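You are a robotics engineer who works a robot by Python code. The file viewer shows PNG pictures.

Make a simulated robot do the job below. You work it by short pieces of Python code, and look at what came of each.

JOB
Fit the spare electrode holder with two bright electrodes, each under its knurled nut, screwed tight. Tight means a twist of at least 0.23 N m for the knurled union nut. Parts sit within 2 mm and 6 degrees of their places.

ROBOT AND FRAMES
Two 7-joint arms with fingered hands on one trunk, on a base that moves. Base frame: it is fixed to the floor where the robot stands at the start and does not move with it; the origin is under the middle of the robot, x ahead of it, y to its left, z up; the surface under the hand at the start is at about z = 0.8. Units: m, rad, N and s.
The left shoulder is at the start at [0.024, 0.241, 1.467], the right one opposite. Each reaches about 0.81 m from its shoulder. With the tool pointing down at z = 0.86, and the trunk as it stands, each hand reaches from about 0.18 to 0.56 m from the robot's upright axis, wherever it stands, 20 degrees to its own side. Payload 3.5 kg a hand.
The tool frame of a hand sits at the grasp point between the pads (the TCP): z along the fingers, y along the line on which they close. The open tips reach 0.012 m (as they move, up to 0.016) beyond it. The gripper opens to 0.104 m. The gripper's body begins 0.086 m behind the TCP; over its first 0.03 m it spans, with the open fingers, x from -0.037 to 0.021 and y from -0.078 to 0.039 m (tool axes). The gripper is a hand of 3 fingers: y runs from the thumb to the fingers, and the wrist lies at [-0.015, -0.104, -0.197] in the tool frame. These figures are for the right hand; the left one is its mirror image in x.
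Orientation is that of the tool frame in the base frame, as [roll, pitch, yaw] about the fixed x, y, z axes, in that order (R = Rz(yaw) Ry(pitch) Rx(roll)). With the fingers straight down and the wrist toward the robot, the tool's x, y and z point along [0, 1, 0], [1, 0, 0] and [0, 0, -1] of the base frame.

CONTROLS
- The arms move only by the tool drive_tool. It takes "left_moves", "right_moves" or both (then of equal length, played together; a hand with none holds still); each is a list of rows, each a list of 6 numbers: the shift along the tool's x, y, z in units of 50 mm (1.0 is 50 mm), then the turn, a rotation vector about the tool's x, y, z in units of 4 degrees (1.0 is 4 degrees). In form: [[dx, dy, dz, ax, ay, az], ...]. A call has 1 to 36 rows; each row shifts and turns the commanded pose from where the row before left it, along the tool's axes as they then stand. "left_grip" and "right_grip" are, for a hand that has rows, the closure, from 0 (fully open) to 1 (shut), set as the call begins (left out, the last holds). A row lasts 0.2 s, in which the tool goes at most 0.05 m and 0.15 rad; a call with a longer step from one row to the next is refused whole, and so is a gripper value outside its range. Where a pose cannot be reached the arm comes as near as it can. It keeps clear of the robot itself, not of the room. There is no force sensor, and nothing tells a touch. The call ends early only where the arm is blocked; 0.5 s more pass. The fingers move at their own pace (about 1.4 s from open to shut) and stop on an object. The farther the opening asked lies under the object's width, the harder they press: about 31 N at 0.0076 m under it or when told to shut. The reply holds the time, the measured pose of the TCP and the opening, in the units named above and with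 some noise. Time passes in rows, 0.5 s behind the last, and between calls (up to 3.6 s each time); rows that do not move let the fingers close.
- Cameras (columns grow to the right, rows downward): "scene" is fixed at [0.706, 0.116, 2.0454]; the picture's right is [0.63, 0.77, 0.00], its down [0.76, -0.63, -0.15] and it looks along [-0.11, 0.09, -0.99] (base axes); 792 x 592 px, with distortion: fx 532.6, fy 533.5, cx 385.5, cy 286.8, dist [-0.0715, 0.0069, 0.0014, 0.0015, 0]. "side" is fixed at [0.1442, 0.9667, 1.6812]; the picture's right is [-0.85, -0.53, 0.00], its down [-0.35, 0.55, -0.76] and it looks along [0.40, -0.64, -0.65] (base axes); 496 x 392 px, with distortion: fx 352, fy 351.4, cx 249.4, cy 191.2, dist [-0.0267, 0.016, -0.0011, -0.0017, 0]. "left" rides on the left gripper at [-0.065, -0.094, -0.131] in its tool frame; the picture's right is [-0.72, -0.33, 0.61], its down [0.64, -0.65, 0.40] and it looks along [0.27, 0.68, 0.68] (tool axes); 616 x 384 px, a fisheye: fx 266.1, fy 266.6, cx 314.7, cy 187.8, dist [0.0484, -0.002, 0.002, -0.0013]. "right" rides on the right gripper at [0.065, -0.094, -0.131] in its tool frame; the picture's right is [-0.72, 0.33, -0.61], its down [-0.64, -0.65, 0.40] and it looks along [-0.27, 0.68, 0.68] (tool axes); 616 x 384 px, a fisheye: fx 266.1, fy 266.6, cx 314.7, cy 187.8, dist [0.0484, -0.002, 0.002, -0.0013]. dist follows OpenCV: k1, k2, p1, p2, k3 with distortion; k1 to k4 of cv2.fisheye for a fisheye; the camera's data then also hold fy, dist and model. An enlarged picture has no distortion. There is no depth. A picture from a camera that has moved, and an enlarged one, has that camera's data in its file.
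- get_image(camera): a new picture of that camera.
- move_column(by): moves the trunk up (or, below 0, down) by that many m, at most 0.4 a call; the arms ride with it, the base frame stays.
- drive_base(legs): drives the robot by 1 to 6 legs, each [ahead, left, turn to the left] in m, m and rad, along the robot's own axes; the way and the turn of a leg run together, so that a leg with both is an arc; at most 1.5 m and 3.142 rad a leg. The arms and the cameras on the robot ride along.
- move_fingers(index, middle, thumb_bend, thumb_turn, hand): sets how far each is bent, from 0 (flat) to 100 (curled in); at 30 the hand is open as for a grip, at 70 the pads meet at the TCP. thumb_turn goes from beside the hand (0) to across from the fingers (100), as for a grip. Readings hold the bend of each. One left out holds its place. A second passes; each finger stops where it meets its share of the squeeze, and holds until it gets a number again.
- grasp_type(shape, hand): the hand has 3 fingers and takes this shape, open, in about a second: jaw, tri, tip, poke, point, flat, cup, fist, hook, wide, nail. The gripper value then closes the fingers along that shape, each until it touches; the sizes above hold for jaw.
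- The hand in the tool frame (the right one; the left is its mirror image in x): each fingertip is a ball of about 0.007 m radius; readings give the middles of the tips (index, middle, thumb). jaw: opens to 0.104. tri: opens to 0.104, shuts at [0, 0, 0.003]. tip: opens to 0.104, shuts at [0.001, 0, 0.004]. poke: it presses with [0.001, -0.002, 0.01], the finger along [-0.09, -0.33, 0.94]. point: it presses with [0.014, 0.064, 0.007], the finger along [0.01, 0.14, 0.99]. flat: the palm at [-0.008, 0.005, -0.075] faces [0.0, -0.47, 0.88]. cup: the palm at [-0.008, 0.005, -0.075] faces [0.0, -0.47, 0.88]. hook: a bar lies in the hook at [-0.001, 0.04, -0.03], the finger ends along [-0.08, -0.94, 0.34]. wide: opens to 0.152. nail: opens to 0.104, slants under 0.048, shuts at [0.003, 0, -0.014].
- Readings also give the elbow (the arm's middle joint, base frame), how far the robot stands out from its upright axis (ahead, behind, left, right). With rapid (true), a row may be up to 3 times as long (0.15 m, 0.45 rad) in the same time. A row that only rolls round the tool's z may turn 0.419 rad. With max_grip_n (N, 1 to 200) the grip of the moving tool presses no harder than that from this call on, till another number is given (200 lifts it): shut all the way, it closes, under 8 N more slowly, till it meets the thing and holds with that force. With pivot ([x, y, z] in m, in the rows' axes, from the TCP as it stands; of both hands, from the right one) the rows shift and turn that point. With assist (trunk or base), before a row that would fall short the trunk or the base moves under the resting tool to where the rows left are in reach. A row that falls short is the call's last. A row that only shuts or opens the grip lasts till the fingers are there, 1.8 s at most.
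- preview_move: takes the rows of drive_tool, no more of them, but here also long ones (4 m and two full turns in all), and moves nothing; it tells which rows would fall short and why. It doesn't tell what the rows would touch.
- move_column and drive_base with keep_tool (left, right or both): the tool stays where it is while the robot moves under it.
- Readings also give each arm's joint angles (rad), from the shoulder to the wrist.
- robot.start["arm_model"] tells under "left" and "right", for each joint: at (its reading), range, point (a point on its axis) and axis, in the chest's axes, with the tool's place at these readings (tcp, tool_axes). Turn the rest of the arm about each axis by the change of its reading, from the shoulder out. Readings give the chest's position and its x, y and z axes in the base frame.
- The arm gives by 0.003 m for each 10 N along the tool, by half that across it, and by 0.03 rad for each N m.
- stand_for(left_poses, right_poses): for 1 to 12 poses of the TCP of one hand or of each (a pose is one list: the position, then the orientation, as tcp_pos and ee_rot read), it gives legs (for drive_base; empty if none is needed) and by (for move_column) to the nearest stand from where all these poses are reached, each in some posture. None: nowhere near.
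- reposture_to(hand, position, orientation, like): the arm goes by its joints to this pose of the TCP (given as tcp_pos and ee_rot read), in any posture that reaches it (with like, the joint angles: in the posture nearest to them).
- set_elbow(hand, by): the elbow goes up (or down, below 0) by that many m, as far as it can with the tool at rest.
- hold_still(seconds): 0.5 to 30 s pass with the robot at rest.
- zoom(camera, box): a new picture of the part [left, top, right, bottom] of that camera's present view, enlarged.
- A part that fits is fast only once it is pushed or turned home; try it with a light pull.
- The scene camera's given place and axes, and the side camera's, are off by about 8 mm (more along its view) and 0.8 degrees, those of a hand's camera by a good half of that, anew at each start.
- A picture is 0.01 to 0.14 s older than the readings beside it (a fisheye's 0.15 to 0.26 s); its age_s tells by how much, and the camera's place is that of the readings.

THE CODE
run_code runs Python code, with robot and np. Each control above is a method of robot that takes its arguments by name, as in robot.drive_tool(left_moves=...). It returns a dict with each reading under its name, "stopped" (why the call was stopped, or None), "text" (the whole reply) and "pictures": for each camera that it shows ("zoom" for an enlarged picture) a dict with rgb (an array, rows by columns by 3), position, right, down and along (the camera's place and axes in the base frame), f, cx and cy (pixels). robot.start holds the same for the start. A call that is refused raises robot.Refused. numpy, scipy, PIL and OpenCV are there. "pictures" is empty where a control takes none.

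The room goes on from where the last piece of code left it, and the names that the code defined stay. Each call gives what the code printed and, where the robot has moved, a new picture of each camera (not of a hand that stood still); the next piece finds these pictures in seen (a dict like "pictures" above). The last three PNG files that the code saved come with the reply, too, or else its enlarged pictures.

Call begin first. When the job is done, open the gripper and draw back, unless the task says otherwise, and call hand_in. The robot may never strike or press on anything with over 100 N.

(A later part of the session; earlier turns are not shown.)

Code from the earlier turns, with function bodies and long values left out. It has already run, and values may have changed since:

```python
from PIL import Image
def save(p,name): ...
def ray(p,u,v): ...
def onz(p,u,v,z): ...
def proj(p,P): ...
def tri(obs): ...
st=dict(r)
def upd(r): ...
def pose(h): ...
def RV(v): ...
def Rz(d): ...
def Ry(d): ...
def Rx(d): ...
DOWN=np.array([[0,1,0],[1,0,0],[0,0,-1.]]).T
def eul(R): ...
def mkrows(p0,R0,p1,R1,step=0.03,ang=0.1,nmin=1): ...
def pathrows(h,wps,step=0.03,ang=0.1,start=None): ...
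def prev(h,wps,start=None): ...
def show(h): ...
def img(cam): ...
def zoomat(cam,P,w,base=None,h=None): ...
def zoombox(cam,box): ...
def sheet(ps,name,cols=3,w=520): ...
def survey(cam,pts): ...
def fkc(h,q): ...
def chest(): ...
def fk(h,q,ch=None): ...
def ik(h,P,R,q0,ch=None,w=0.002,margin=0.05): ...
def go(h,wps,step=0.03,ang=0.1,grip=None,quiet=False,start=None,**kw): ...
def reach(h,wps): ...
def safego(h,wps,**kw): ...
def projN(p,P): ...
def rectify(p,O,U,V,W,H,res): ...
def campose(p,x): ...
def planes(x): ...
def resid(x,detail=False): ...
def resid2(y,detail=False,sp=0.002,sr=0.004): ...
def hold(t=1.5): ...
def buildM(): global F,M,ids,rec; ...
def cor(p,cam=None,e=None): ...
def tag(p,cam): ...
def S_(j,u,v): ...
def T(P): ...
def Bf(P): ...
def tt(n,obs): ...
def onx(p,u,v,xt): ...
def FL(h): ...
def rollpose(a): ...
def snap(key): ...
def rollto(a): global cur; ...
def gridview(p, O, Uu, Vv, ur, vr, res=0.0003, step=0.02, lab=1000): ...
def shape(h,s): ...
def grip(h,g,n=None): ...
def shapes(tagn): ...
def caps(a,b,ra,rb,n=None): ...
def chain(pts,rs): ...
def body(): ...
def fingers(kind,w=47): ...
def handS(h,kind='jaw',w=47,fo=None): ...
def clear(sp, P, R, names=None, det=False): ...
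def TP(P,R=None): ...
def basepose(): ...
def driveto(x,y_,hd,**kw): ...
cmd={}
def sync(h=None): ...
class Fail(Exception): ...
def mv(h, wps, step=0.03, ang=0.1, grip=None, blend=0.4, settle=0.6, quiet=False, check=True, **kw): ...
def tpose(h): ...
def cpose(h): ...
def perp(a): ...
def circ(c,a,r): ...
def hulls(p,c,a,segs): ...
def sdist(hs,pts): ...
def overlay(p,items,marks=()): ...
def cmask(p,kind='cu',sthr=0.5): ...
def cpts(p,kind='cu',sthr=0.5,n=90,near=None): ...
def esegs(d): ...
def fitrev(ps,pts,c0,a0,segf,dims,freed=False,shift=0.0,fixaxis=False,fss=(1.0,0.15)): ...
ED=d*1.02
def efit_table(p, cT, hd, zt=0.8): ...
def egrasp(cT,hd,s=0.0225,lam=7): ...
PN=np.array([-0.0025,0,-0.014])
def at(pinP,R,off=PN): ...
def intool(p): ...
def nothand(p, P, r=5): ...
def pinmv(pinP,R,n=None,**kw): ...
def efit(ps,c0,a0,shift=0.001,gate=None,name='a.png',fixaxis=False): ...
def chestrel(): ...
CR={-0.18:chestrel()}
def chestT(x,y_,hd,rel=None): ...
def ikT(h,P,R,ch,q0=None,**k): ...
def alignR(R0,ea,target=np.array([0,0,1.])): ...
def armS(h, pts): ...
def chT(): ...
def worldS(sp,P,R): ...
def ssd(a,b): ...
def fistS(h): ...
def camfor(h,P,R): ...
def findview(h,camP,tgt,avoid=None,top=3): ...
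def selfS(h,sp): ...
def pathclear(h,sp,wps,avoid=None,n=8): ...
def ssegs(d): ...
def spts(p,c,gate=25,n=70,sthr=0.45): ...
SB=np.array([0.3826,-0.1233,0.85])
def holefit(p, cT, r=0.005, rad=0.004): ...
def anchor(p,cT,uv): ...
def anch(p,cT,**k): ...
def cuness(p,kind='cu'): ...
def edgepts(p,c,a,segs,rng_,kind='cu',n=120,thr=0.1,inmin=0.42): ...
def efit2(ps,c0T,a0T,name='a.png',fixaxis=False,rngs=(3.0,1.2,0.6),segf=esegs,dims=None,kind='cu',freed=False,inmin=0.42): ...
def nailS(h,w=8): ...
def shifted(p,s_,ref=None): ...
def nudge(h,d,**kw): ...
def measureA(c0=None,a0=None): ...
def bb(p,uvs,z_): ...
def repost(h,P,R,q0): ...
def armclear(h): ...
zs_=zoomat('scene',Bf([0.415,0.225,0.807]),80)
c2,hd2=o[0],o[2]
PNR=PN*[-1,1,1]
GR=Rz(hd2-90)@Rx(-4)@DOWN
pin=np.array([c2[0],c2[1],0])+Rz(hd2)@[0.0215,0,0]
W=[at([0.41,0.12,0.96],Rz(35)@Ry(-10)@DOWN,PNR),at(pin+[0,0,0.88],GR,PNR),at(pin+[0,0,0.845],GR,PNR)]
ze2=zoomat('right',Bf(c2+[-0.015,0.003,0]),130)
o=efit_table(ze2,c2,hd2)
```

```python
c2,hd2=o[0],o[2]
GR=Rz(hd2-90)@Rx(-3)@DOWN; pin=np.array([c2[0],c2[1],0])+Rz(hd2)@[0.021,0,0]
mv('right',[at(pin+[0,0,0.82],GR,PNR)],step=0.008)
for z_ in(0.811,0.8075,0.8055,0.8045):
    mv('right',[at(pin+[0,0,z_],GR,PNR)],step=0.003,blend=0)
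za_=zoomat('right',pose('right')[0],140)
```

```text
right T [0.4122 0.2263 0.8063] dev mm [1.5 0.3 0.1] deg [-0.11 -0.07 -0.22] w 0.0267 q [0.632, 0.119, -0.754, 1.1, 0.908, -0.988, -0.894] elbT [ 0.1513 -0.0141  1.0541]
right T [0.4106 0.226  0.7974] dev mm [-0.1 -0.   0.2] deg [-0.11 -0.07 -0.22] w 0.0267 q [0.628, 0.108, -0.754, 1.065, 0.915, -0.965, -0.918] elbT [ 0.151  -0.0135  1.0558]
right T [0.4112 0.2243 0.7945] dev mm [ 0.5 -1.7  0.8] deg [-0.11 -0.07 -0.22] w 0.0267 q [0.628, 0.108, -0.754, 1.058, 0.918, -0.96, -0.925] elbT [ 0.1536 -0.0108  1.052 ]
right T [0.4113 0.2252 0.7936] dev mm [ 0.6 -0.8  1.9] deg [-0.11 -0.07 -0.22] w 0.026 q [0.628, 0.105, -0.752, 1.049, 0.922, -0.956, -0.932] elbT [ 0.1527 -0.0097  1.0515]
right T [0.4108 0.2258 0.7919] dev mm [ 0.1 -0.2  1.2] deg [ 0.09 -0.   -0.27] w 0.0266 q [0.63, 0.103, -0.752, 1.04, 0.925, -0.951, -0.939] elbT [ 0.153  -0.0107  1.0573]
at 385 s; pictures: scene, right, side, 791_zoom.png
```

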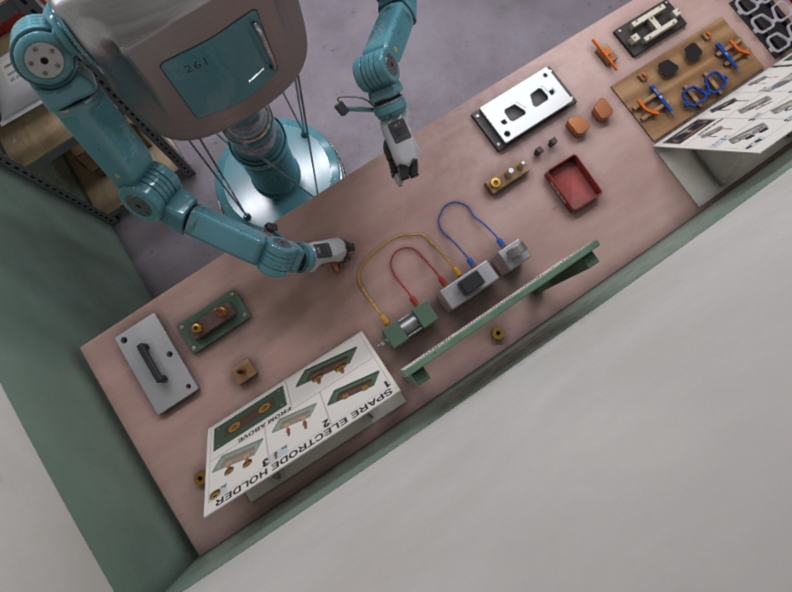

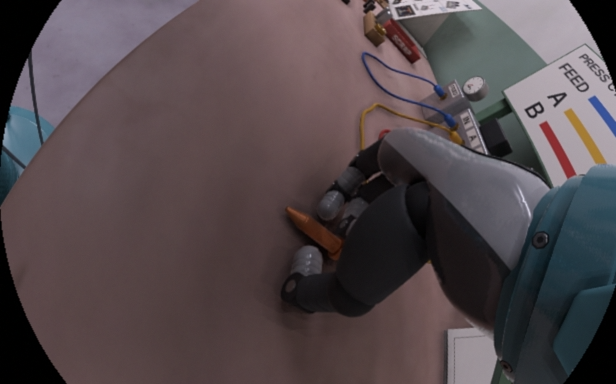

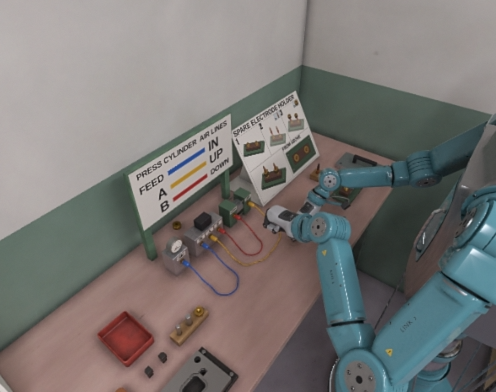

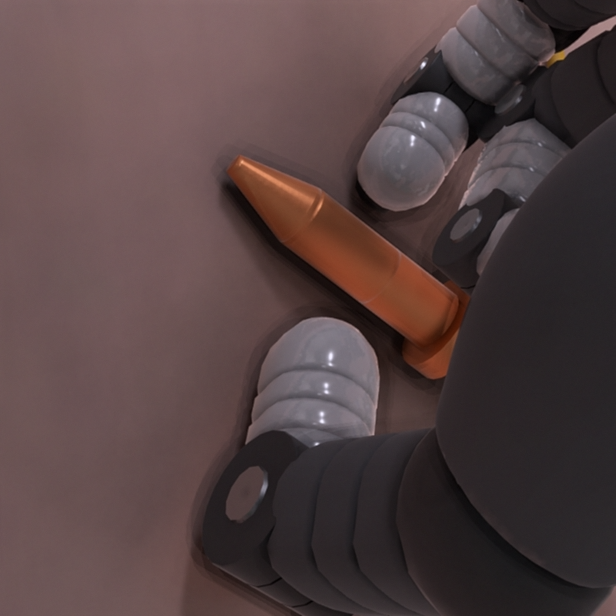

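```python
nudge('right',[0,0,-0.6])
grip('right',1.0,5); hold(1.0); print(st['right_width'],st['right_fingertips'])
nudge('right',[0,0,35],step=0.005,blend=0.4); print(st['right_fingertips'])
za_=zoomat('right',pose('right')[0],140)
# stance and clearance for the far socket
for b in [(-0.07,0.24,0),(-0.1,0.2,-10),(-0.07,0.2,0),(-0.1,0.16,0)]:
  for yaw in(-25,-40,-55):
    R=Rz(yaw)@Rx(90)@DOWN; P=SB-R@np.array([-0.019,0,-0.011])
    q,e,pts=ikT('right',P,R,chestT(*b,rel=CR[-0.27]),q0=[0.1,0.3,-0.5,1.6,1.5,0.5,0.3])
    print(b,yaw,round(e,4),np.round(q,2),np.round(pts[3],2),np.round(pts[5],2),clear(nailS('right'),P,R,det=True))
```

```text
right T [0.411  0.2259 0.792 ] dev mm [ 0.3 -0.1  1.9] deg [ 0.2  -0.03 -0.15] w 0.0261 q [0.632, 0.101, -0.75, 1.035, 0.929, -0.951, -0.944] elbT [ 0.1537 -0.0121  1.0571]
0.0061 [[0.0041, 0.0082, -0.0144], [-0.0091, -0.0033, -0.0559], [0.0034, -0.0119, -0.0149]]
right T [0.4116 0.2264 0.8252] dev mm [0.9 0.3 0.1] deg [-0.07  0.1  -0.17] w 0.0058 q [0.632, 0.143, -0.75, 1.187, 0.894, -1.04, -0.834] elbT [ 0.1481 -0.0245  1.0544]
[[0.0041, 0.0082, -0.0144], [-0.0095, -0.0035, -0.0572], [0.0022, -0.0127, -0.015]]
(-0.07, 0.24, 0) -25 0.0001 [ 0.24  1.19 -0.95  1.44  0.85  0.84  1.77] [ 0.03 -0.27  1.07] [ 0.21 -0.25  0.85] {'table': 17.6, 'holder2': 19.5, 'plate': 6.0, 'handle': 17.5, 'sockB': 7.1}
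(-0.07, 0.24, 0) -40 0.0001 [-0.06  1.11 -0.64  1.64  1.21  0.73  1.33] [-0.01 -0.26  1.05] [ 0.18 -0.2   0.85] {'table': 21.1, 'holder': 27.7, 'holder2': 19.7, 'plate': 12.5, 'handle': 25.1, 'sockB': 5.8}
(-0.07, 0.24, 0) -55 0.0 [-0.27  0.83 -0.28  1.77  1.44  0.6   0.87] [-0.06 -0.22  1.  ] [ 0.17 -0.14  0.85] {'table': 23.8, 'holder': 26.4, 'holder2': 19.4, 'plate': 18.6, 'sockB': 5.6}
(-0.1, 0.2, -10) -25 0.0001 [ 0.19  0.4  -0.02  1.35  2.14 -0.75 -0.22] [-0.05 -0.17  0.92] [ 0.21 -0.25  0.85] {'table': 17.6, 'holder2': 19.5, 'plate': 6.0, 'handle': 17.5, 'sockB': 7.1}
(-0.1, 0.2, -10) -40 0.0001 [ 0.37  0.87 -0.89  1.54  1.17  0.49  1.25] [-0.05 -0.27  1.  ] [ 0.18 -0.2   0.85] {'table': 21.1, 'holder': 27.7, 'holder2': 19.7, 'plate': 12.5, 'handle': 25.1, 'sockB': 5.8}
(-0.1, 0.2, -10) -55 0.0 [ 0.09  0.59 -0.47  1.66  1.49  0.38  0.62] [-0.09 -0.2   0.94] [ 0.17 -0.14  0.85] {'table': 23.8, 'holder': 26.4, 'holder2': 19.4, 'plate': 18.6, 'sockB': 5.6}
(-0.07, 0.2, 0) -25 0.0001 [ 0.21  1.16 -0.93  1.55  0.93  0.76  1.63] [ 0.03 -0.31  1.06] [ 0.21 -0.25  0.85] {'table': 17.6, 'holder2': 19.5, 'plate': 6.0, 'handle': 17.5, 'sockB': 7.1}
(-0.07, 0.2, 0) -40 0.0001 [-0.08  1.03 -0.59  1.72  1.27  0.66  1.17] [-0.02 -0.29  1.03] [ 0.18 -0.2   0.85] {'table': 21.1, 'holder': 27.7, 'holder2': 19.7, 'plate': 12.5, 'handle': 25.1, 'sockB': 5.8}
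(-0.07, 0.2, 0) -55 0.0 [-0.26  0.72 -0.29  1.83  1.48  0.56  0.7 ] [-0.07 -0.23  0.97] [ 0.17 -0.14  0.85] {'table': 23.8, 'holder': 26.4, 'holder2': 19.4, 'plate': 18.6, 'sockB': 5.6}
(-0.1, 0.16, 0) -25 0.0001 [ 0.32  1.06 -0.97  1.56  0.98  0.65  1.54] [ 0.01 -0.33  1.04] [ 0.21 -0.25  0.85] {'table': 17.6, 'holder2': 19.5, 'plate': 6.0, 'handle': 17.5, 'sockB': 7.1}
(-0.1, 0.16, 0) -40 0.0001 [ 0.01  0.9  -0.59  1.72  1.32  0.54  1.02] [-0.03 -0.31  1.  ] [ 0.18 -0.2   0.85] {'table': 21.1, 'holder': 27.7, 'holder2': 19.7, 'plate': 12.5, 'handle': 25.1, 'sockB': 5.8}
(-0.1, 0.16, 0) -55 0.0 [-0.15  0.58 -0.32  1.81  1.55  0.49  0.51] [-0.08 -0.24  0.94] [ 0.17 -0.14  0.85] {'table': 23.8, 'holder': 26.4, 'holder2': 19.4, 'plate': 18.6, 'sockB': 5.6}
at 391 s; pictures: scene, right, side, 802_zoom.png
```

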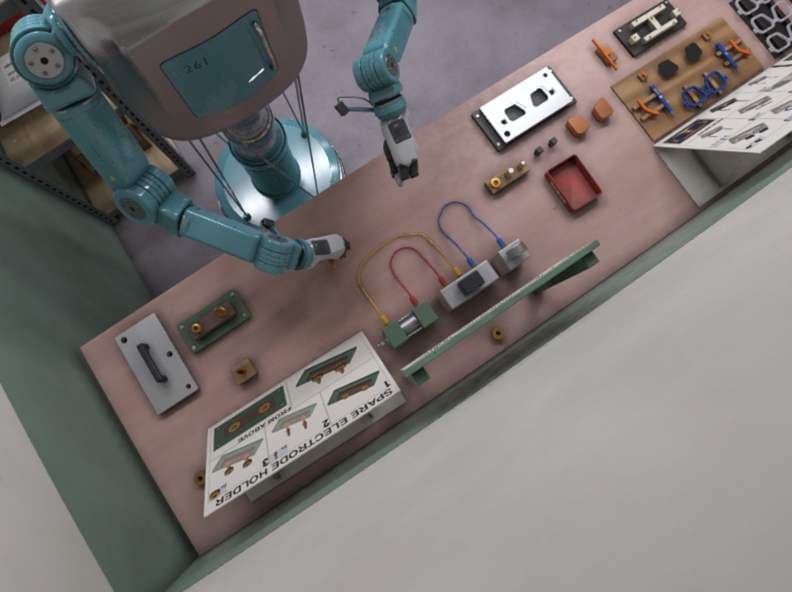

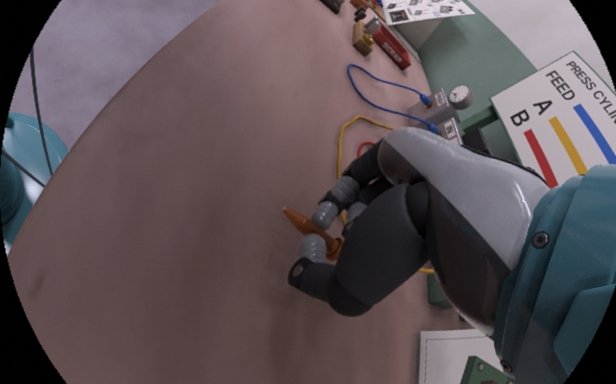

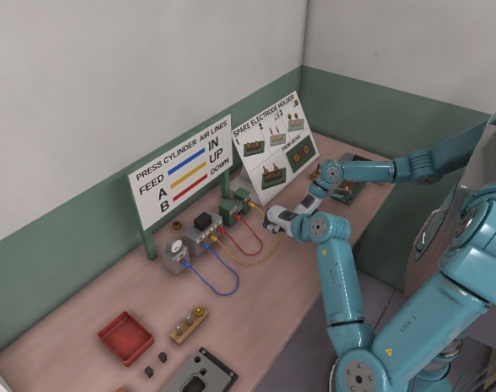

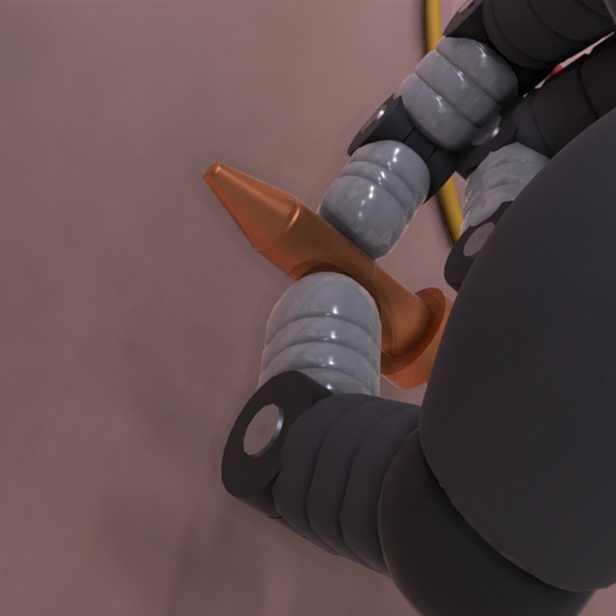

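```python
nudge('right',[0,-30,50],step=0.012,blend=0.4)
r=upd(robot.move_column(by=-0.085,keep_tool='right')); hold(0.6); sync(); print(st['chest position'],armclear('right'),armclear('left'),tpose('left')[0])
ECR=np.array([-0.019,0,-0.011]); EAR=np.array([1.,0,0])
RI=Rz(-42)@Rx(88)@DOWN
qa=np.array(st['right_joint angles'])
qb,e,pts=ikT('right',SB+[0.02,0.03,0.11]-RI@ECR,RI,chT(),q0=[0.1,0.9,-0.6,1.8,1.3,0.6,1.1]); print(qa,qb,e,pts[3])
wps=[]
for s_ in np.linspace(0,1,13)[1:]:
    p,R,pts,_=fk('right',qa+(qb-qa)*s_,chT()); wps.append((p,R))
    print(p,R[:,0],round(clear(nailS('right'),p,R),3),round(clear(armS('right',pts),np.zeros(3),np.eye(3)),3),round(ssd(worldS(nailS('right'),p,R),selfS('left',fistS('left'))),3))
```

```text
right T [0.4113 0.1953 0.8752] dev mm [ 0.2 -0.8  0.1] deg [-0.04  0.06 -0.1 ] w 0.0058 q [0.639, 0.25, -0.712, 1.4, 0.925, -1.178, -0.749] elbT [ 0.1506 -0.0552  1.0604]
[-0.0074, 0.2438, 1.2146] ({}, array([ 0.1788, -0.0725,  0.9866])) ({}, array([0.0264, 0.6128, 0.9406])) [0.3975 0.4363 0.9166]
[ 0.74   0.304 -0.677  1.686  0.934 -1.389 -0.541] [-0.0508  1.3125 -0.5547  2.0125  1.7898  0.6404  0.8442] 5.206249476588484e-05 [-0.0024 -0.286   1.1177]
[0.4077 0.1906 0.8661] [-0.9111  0.4101  0.0421] 0.072 0.106 0.173
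[0.4066 0.1822 0.8622] [-0.8344  0.5285  0.1563] 0.067 0.093 0.19
[0.4063 0.1703 0.8627] [-0.7358  0.6155  0.2825] 0.064 0.079 0.213
[0.4068 0.1548 0.8672] [-0.6208  0.6665  0.4128] 0.061 0.063 0.24
[0.4082 0.1354 0.8749] [-0.4966  0.6796  0.5399] 0.051 0.056 0.266
[0.4101 0.1122 0.8854] [-0.3711  0.6557  0.6576] 0.038 0.059 0.295
[0.4122 0.0854 0.898 ] [-0.2525  0.5977  0.7609] 0.03 0.07 0.325
[0.4142 0.0553 0.9122] [-0.1483  0.511   0.8467] 0.024 0.087 0.353
[0.4154 0.0225 0.9276] [-0.0649  0.4025  0.9131] 0.03 0.081 0.375
[ 0.4154 -0.0123  0.944 ] [-0.007  0.28   0.96 ] 0.04 0.069 0.401
[ 0.4139 -0.0483  0.961 ] [0.0226 0.1518 0.9882] 0.054 0.058 0.428
[ 0.4104 -0.0846  0.9786] [0.0232 0.0259 0.9994] 0.077 0.049 0.457
at 395 s; pictures: scene, right, left, side
```

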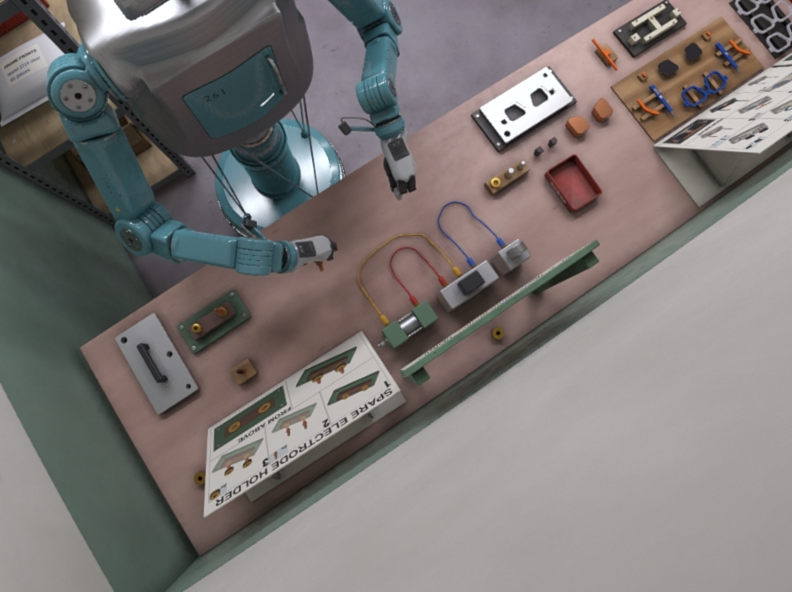

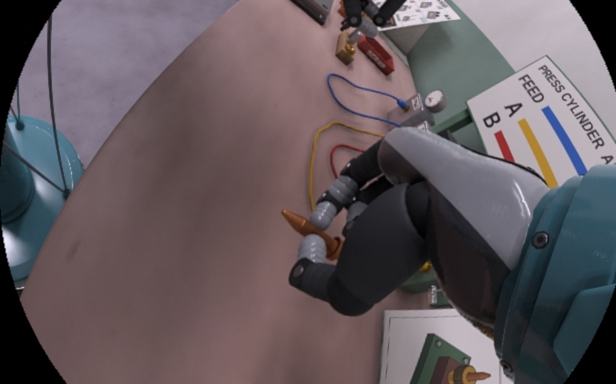

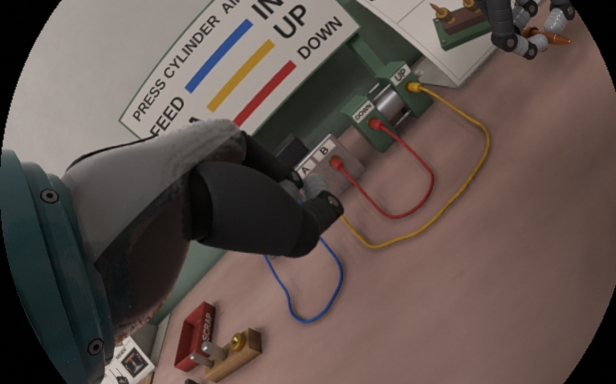

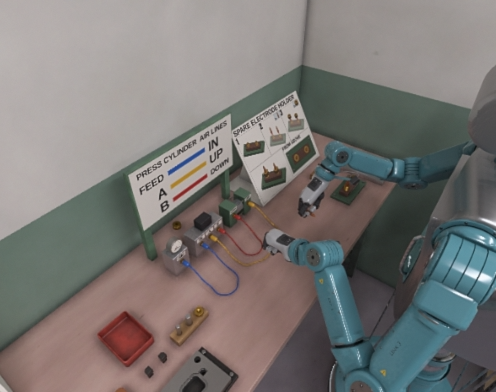

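```python
wps=[(p+[0,0,0.04*np.sin(np.pi*min(1,(i+1)/12))],R) for i,(p,R) in enumerate(wps)]
mv('right',wps[:6],step=0.015,ang=0.07); print(armclear('right'))
mv('right',wps[6:],step=0.015,ang=0.07); print(armclear('right'),st['right_fingertips'])
za_=zoomat('right',pose('right')[0],140)
```

```text
right T [0.4091 0.1114 0.9269] dev mm [-1.  -0.8  1.5] deg [-0.05  0.14  0.16] w 0.0043 q [0.173, 0.351, -0.054, 1.96, 1.141, -0.972, 0.035] elbT [ 0.0322 -0.0998  0.932 ]
({}, array([ 0.0337, -0.1008,  0.9304]))
right T [ 0.4122 -0.0831  0.9774] dev mm [ 1.7  1.6 -1.2] deg [ 0.04 -0.31  0.34] w 0.0042 q [-0.143, 0.206, 0.426, 2.004, 1.396, -0.565, 0.517] elbT [-0.0564 -0.0712  0.9247]
({}, array([-0.0605, -0.0713,  0.9226])) [[0.0041, 0.0069, -0.0132], [-0.0093, -0.0027, -0.0578], [0.0033, -0.0125, -0.0141]]
at 406 s; pictures: scene, right, side, 817_zoom.png
```

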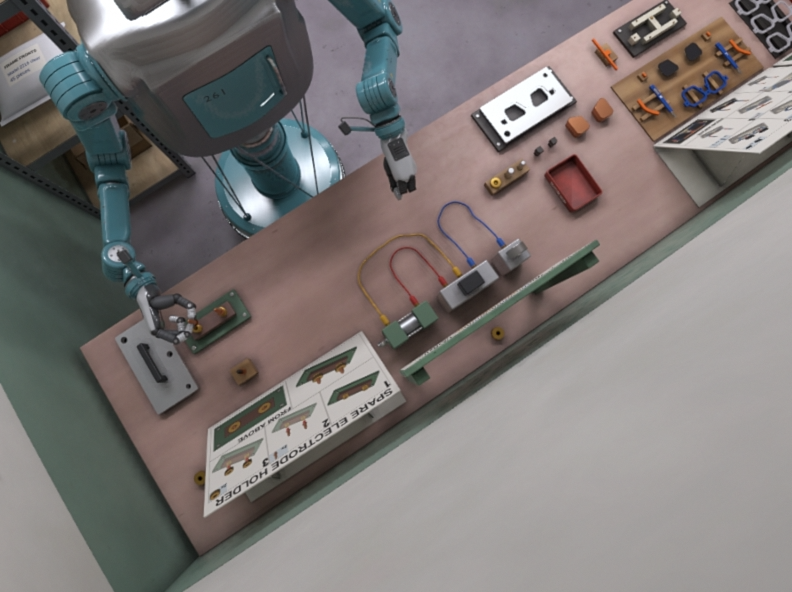

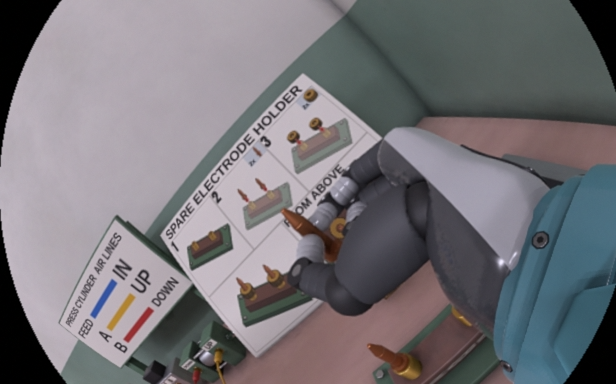

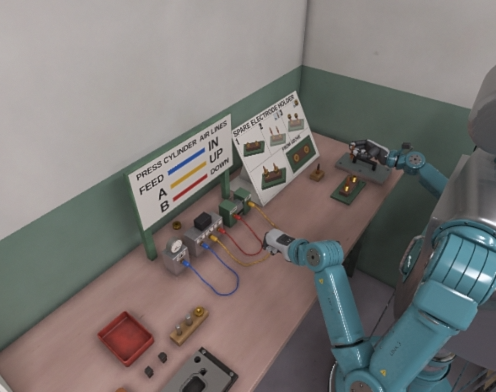

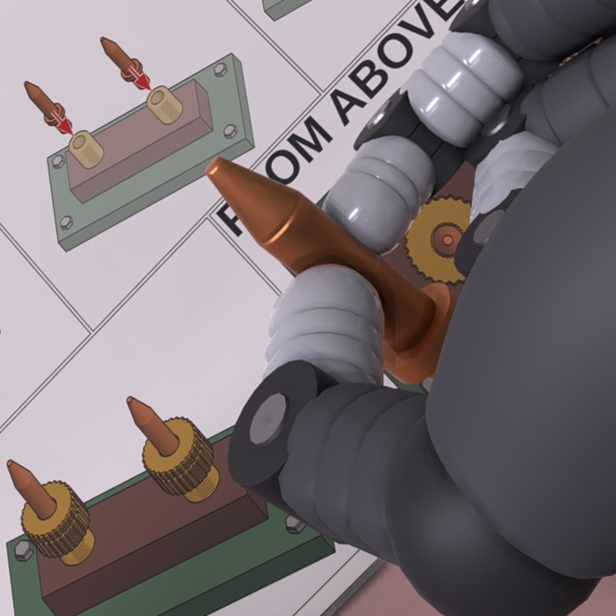

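```python
mv('right',[(SB+[0,0,0.09]-RI@ECR,RI),(SB+[0,0,0.04]-RI@ECR,RI)],step=0.012); print(armclear('right'))
print(robot.preview_move(right_moves=pathrows('right',[TP(SB-RI@ECR,RI)],0.01,0.1,cmd['right']))['text'].split('\n')[0])
av=selfS('right',nailS('right'))
VV={}
for az,dist,z_ in[(-25,0.24,0.93),(-35,0.25,0.93),(-45,0.25,0.93),(-55,0.27,0.93),(-120,0.27,0.95)]:
    cp_=SB-Rz(az)@np.array([dist,0,0]); cp_[2]=z_; print(az,cp_); VV[az]=findview('left',cp_,SB,av,top=3)
w2=zoomat('side',Bf(SB+[0,0,0.03]),44)
```

```text
right T [ 0.3906 -0.1128  0.9093] dev mm [0.2 1.9 0.7] deg [ 0.05 -0.32  0.35] w 0.0044 q [-0.192, 0.22, 0.454, 1.772, 1.852, -0.588, 0.019] elbT [-0.0727 -0.078   0.9236]
({}, array([-0.0729, -0.0757,  0.9263]))
every row is in reach
-25 [ 0.1651 -0.0219  0.93  ]
-35 [0.1778 0.0201 0.93  ]
0.06 (-20, 0, -30) [0.3356 0.0297 0.8658] [ 0.4  -0.28 -1.23  1.47 -0.79 -1.13  1.05] [431. 108.]
0.078 (-10, 0, -30) [0.3315 0.0569 0.8658] [ 0.39 -0.28 -1.28  1.48 -0.88 -1.31  1.17] [469.  80.]
0.068 (-10, 15, -30) [0.3283 0.0385 0.8517] [ 0.26 -0.28 -1.16  1.46 -0.96 -1.06  1.35] [465. 118.]
-45 [0.2058 0.0535 0.93  ]
0.078 (-20, 0, -30) [0.3636 0.0631 0.8658] [ 0.27 -0.27 -1.02  1.55 -0.81 -0.97  0.84] [469.  80.]
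0.069 (-20, 15, -30) [0.3572 0.0455 0.8517] [ 0.19 -0.28 -0.92  1.52 -0.77 -0.76  0.98] [465. 118.]
0.056 (-30, 0, -30) [0.3629 0.0355 0.8658] [ 0.3  -0.28 -0.98  1.52 -0.63 -0.83  0.65] [431. 108.]
-55 [0.2277 0.0979 0.93  ]
0.073 (-40, 0, -30) [0.3793 0.0529 0.8658] [ 0.35 -0.18 -0.89  1.58 -0.26 -0.73  0.34] [427. 103.]
0.078 (-30, 0, -30) [0.3848 0.0799 0.8658] [ 0.28 -0.19 -0.88  1.63 -0.49 -0.8   0.51] [465.  75.]
0.069 (-30, 15, -30) [0.3754 0.0637 0.8517] [ 0.2  -0.23 -0.78  1.59 -0.34 -0.64  0.52] [463. 112.]
-120 [0.5176 0.1105 0.95  ]
at 409 s; pictures: scene, right, side, 824_zoom.png
```

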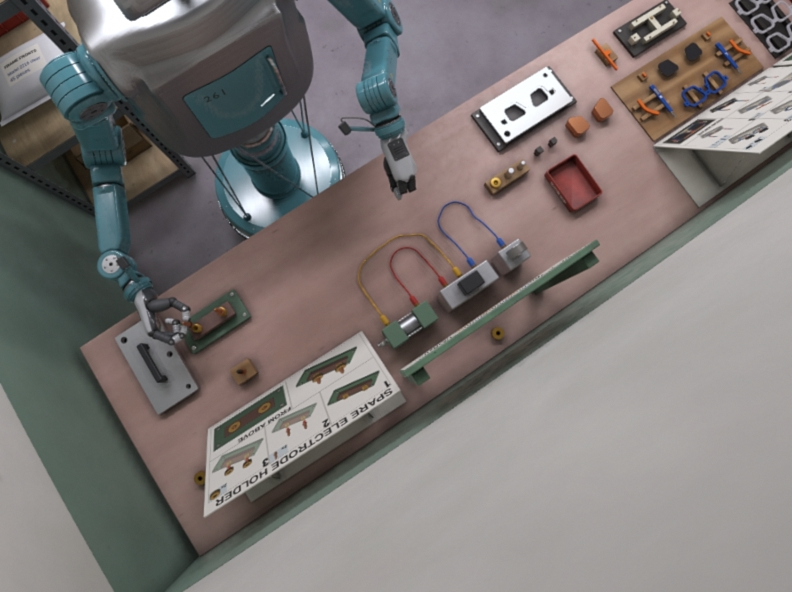

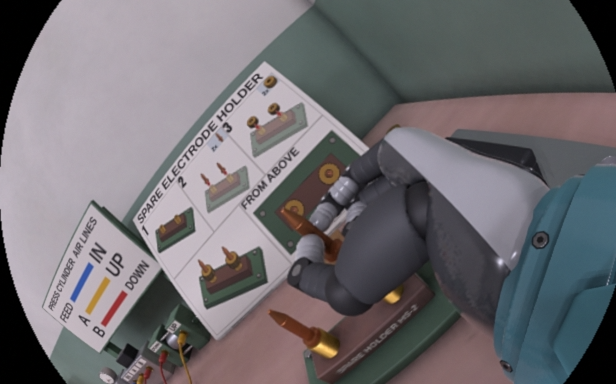

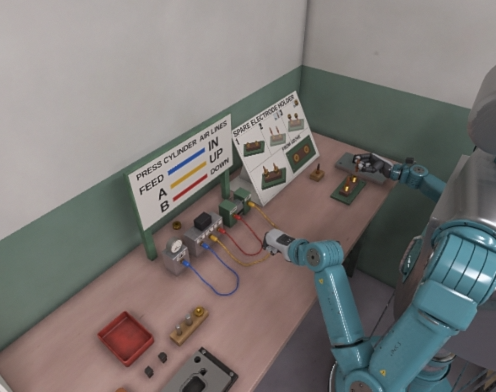

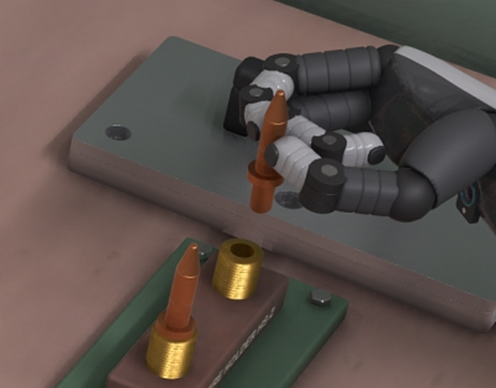

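```python
for tgt in [([0.365,0.05,0.875],Rz(-30)@Ry(-30)@DOWN),([0.385,0.07,0.875],Rz(-40)@Ry(-30)@DOWN),([0.39,0.10,0.875],Rz(-50)@Ry(-30)@DOWN)]:
    try:
        print(pathclear('left',fistS('left'),[tgt],av,n=5)); mv('left',[tgt],step=0.025); break
    except Fail as e: print(e)
print(armclear('left'))
def measureB(c0,a0,lsh=None):
    P,R=cpose('right')
    z=zoomat('left',Bf(SB+[0,0,0.025]),100)
    w1=anch(z,SB) if lsh is None else shifted(z,lsh,SB)
    global LSH,SSH,TSH
    LSH=w1['position']-z['position']
    z=zoomat('side',Bf(SB+[0,0,0.025]),44); w2=anch(z,SB) if lsh is None else shifted(z,SSH,SB); SSH=w2['position']-z['position']
    w3=shifted(zoomat('scene',Bf(SB+[0,0,0.02]),70),Bf([0.0007,0.0006,-0.00034]),SB)
    cE,aE,e=efit2([w1,w2,w3],c0,a0,rngs=(4,1.5,0.6) if lsh is None else (2,0.8,0.6))
    print('collar',(cE-SB)*1000,'butt',(cE-aE*ED[0]-SB)*1000,'tilt deg',np.degrees(aE[:2]),e,'in tool',(cE-P)@R,aE@R)
    return cE,aE
P,R=cpose('right'); cE,aE=measureB(P+R@ECR,R@EAR)
```

```text
[123, 114, 105, 97, 70]
left T [0.3664 0.0488 0.8717] dev mm [ 1.4 -1.2 -3.3] deg [-0.03 -0.05  0.01] w 0.0001 q [0.552, -0.113, -1.225, 1.581, -0.499, -1.005, 0.942] elbT [0.1277 0.4203 0.9464]
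({}, array([0.127 , 0.4211, 0.9484]))
  anchor shift mm [ 1.1   1.32 -0.71] 0.29
  anchor shift mm [ 0.98  0.37 -0.11] 0.32
collar [-2.3042  2.3318 43.3854] butt [-2.0538  0.9961 26.7091] tilt deg [-0.8573  4.5739] 0.13096592367718132 in tool [-0.0159 -0.0029 -0.0115] [ 0.9979 -0.063   0.0164]
at 413 s; pictures: scene, left, side, a.png
```

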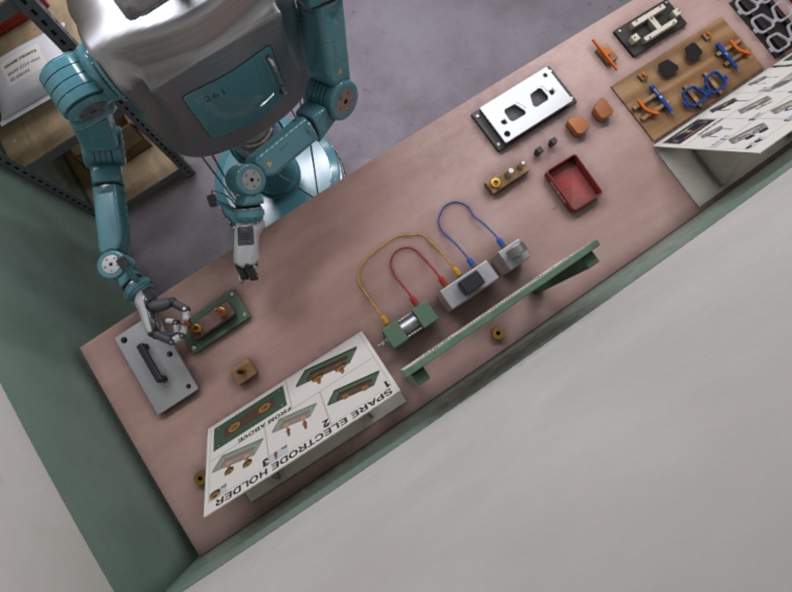

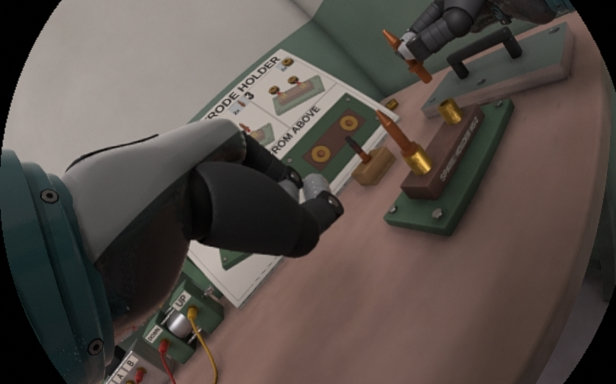

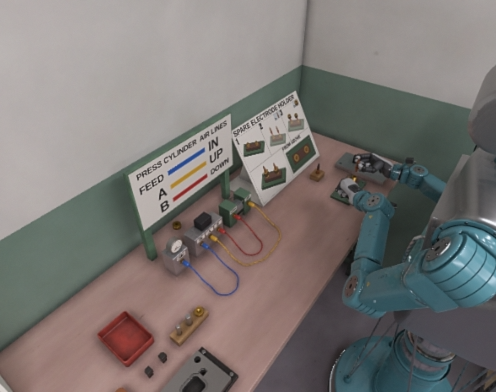

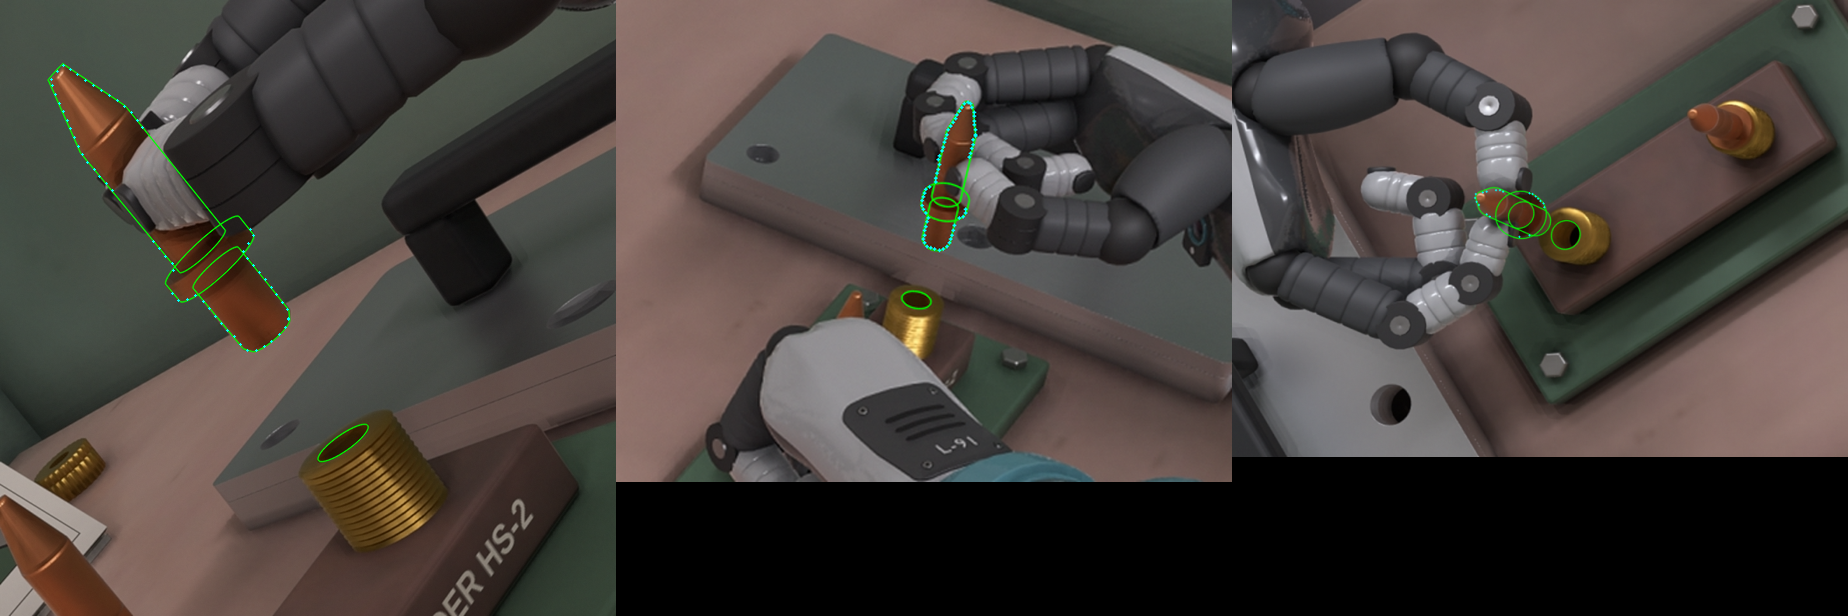

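```python
LSH0=LSH.copy()
zsd=zoomat('side',Bf([0.45,-0.22,0.82]),60); zsc=zoomat('scene',Bf([0.45,-0.22,0.82]),90)
P,R=cpose('right'); ECR=(cE-P)@R; EAR=aE@R
RI=alignR(R,EAR); EBR=ECR-EAR*ED[0]
print(RI[:,2],clear(nailS('right'),SB-RI@ECR,RI,det=True))
mv('right',[(SB+[0,0,0.003]-RI@EBR,RI)],step=0.005,ang=0.03,blend=0)
P,R=cpose('right'); cE,aE=measureB(P+R@ECR,R@EAR,LSH0)
```

```text
[0.6669 0.745  0.0164] {'table': 19.7, 'holder': 23.7, 'holder2': 15.8, 'plate': 10.9, 'handle': 24.0, 'sockB': 4.0}
right T [ 0.3928 -0.1172  0.8844] dev mm [-0.2  0.3 -1.2] deg [ 0.25  0.11 -0.19] w 0.0045 q [-0.169, 0.223, 0.431, 1.662, 1.969, -0.599, -0.049] elbT [-0.0678 -0.0783  0.9252]
collar [ 0.131  -0.3314 18.5552] butt [ 0.0302 -0.3389  1.8239] tilt deg [0.3452 0.0256] 0.1269984063576228 in tool [-0.017  -0.0025 -0.0117] [ 0.9981 -0.0588  0.0207]
at 415 s; pictures: scene, right, side, a.png
```

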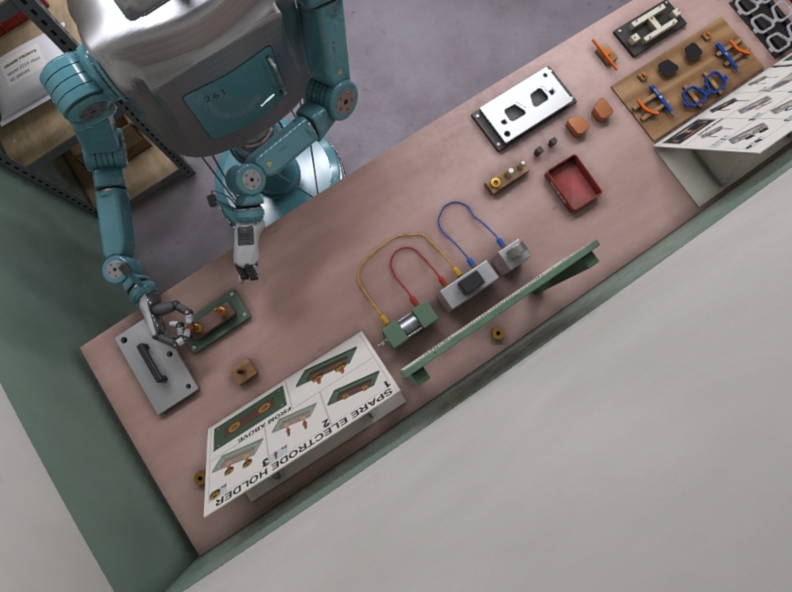

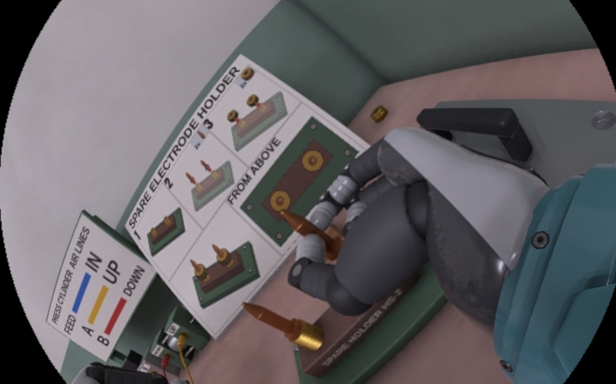

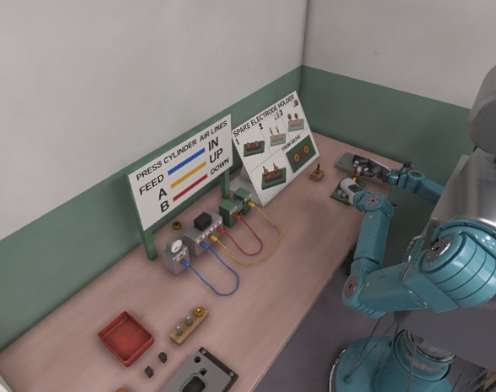

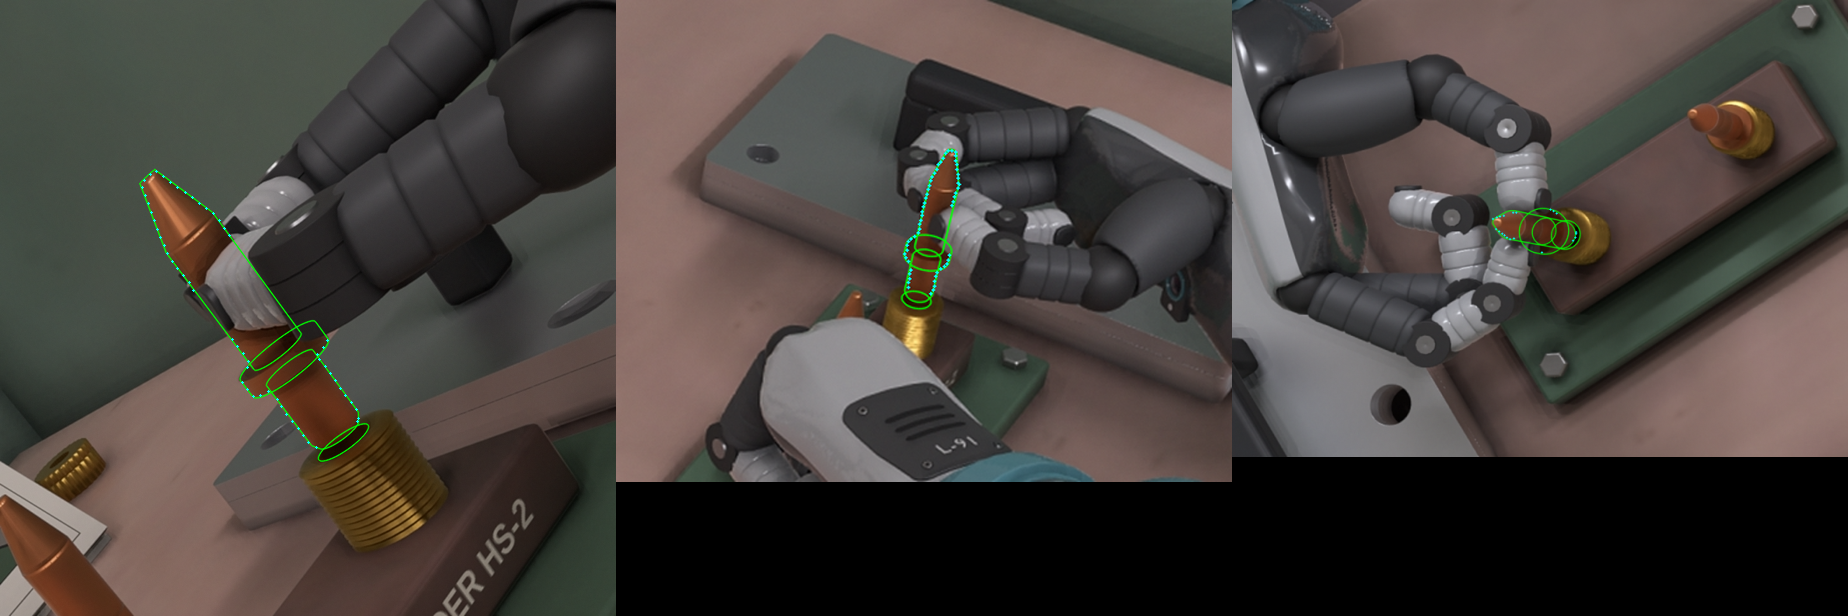

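```python
nudge('right',[0,0.3,-5.5],step=0.0015)
cE,aE=measureB(cE+[0,0,-0.0055],aE,LSH0)
if cE[2]-0.85<0.0145:
    nudge('right',[-(cE[0]-SB[0])*500,-(cE[1]-SB[1])*500,-7],step=0.0015)
    cE,aE=measureB(cE+[0,0,-0.007],aE,LSH0)
```

```text
right T [ 0.3916 -0.119   0.8796] dev mm [-1.4 -1.8 -0.5] deg [ 0.25  0.11 -0.19] w 0.0045 q [-0.161, 0.215, 0.44, 1.635, 1.979, -0.618, -0.075] elbT [-0.0634 -0.0752  0.9227]
collar [-0.0916 -0.8436 12.8401] butt [ 0.1208 -0.5079 -3.8868] tilt deg [-0.7274 -1.1497] 0.12875430739017274 in tool [-0.0172 -0.0021 -0.0125] [ 0.9982 -0.0591 -0.007 ]
right T [ 0.3917 -0.1175  0.8719] dev mm [-1.3 -0.7 -1.2] deg [ 0.25  0.11 -0.19] w 0.0045 q [-0.152, 0.202, 0.445, 1.613, 1.986, -0.632, -0.101] elbT [-0.0611 -0.0705  0.9226]
collar [ 0.1483 -0.7178  6.9232] butt [ 0.4268 -0.6632 -9.806 ] tilt deg [-0.9536 -0.1869] 0.17561352443886752 in tool [-0.0161 -0.0018 -0.0125] [ 0.9973 -0.0732  0.0028]
at 419 s; pictures: scene, right, side, a.png
```

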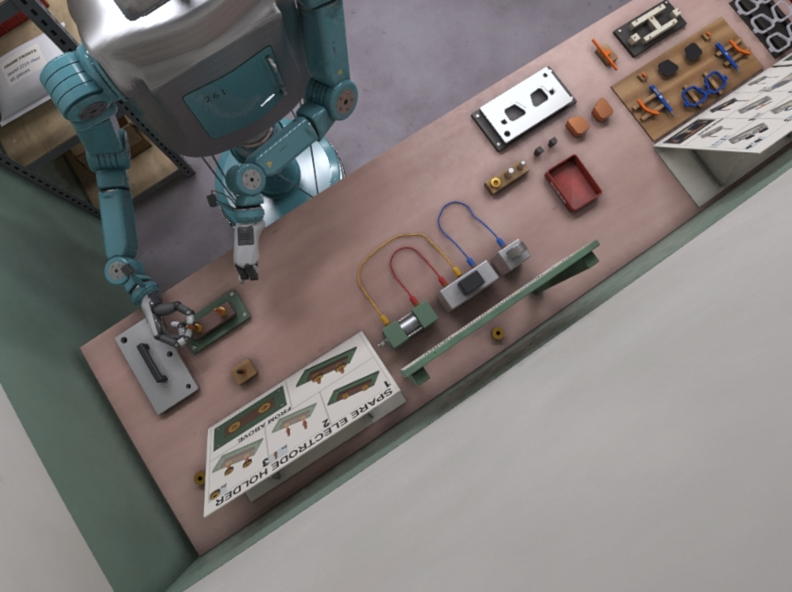

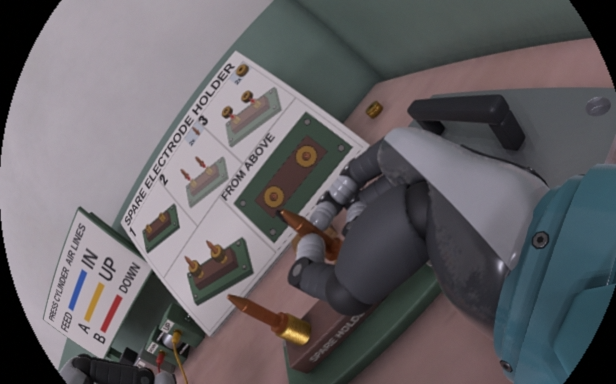

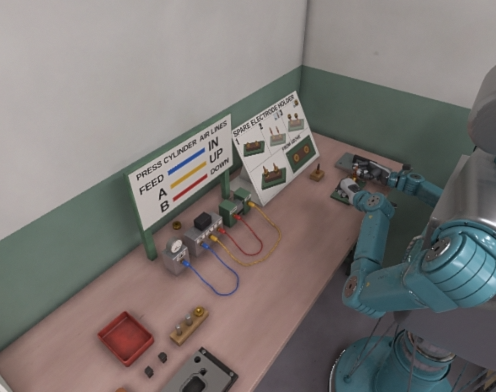

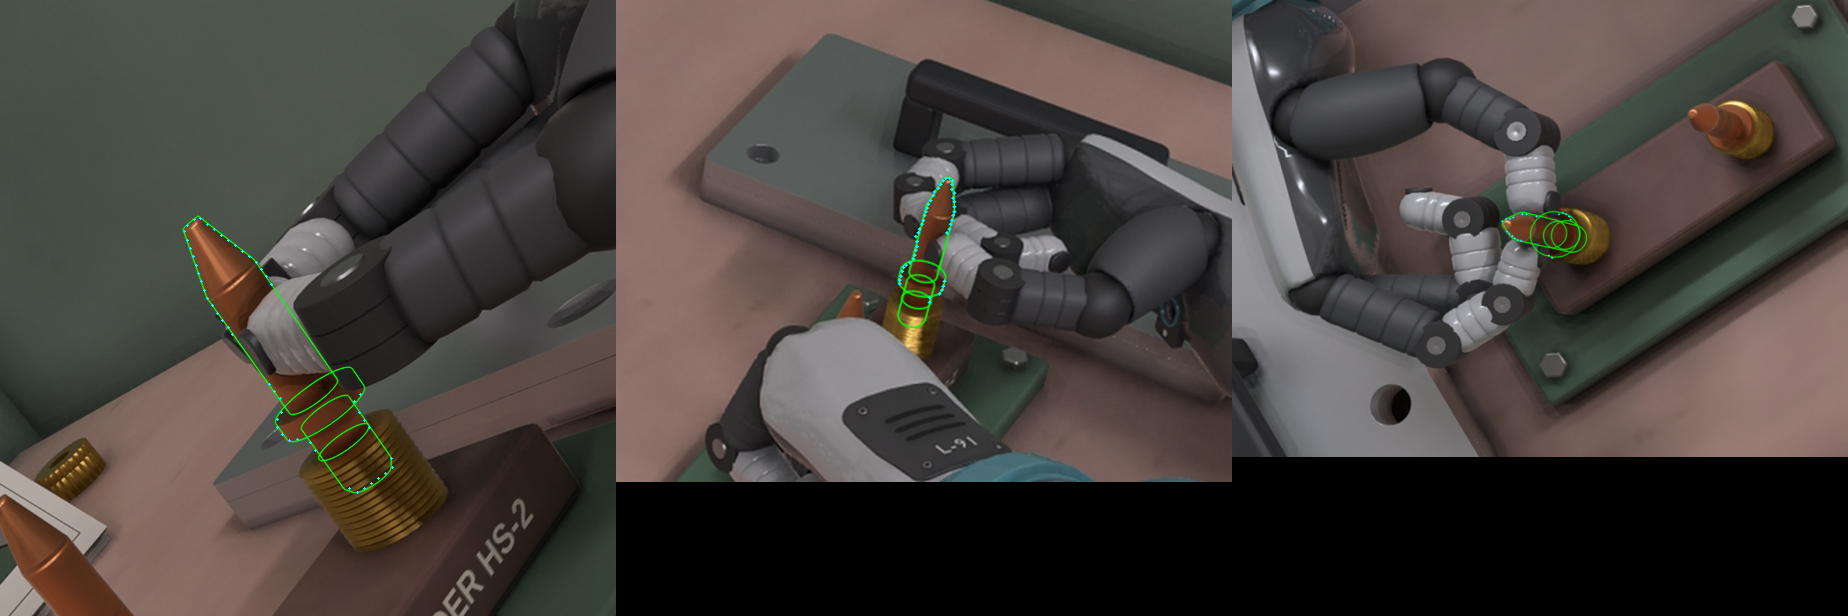

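```python
nudge('right',[0.4,0.4,-7.6],step=0.0015)
cE,aE=measureB(cE+[0,0,-0.007],aE,LSH0)
```

```text
right T [ 0.3928 -0.1176  0.8653] dev mm [-0.7 -1.2 -0.2] deg [ 0.19  0.19 -0.18] w 0.0045 q [-0.154, 0.223, 0.417, 1.578, 2.058, -0.618, -0.168] elbT [-0.0606 -0.0763  0.9229]
collar [ 0.097  -0.4838 -0.378 ] butt [  0.3623  -0.7137 -17.1059] tilt deg [-0.9084  0.7873] 0.09368904693907028 in tool [-0.0158 -0.0021 -0.013 ] [ 0.9963 -0.0839  0.016 ]
at 421 s; pictures: scene, right, side, a.png
```

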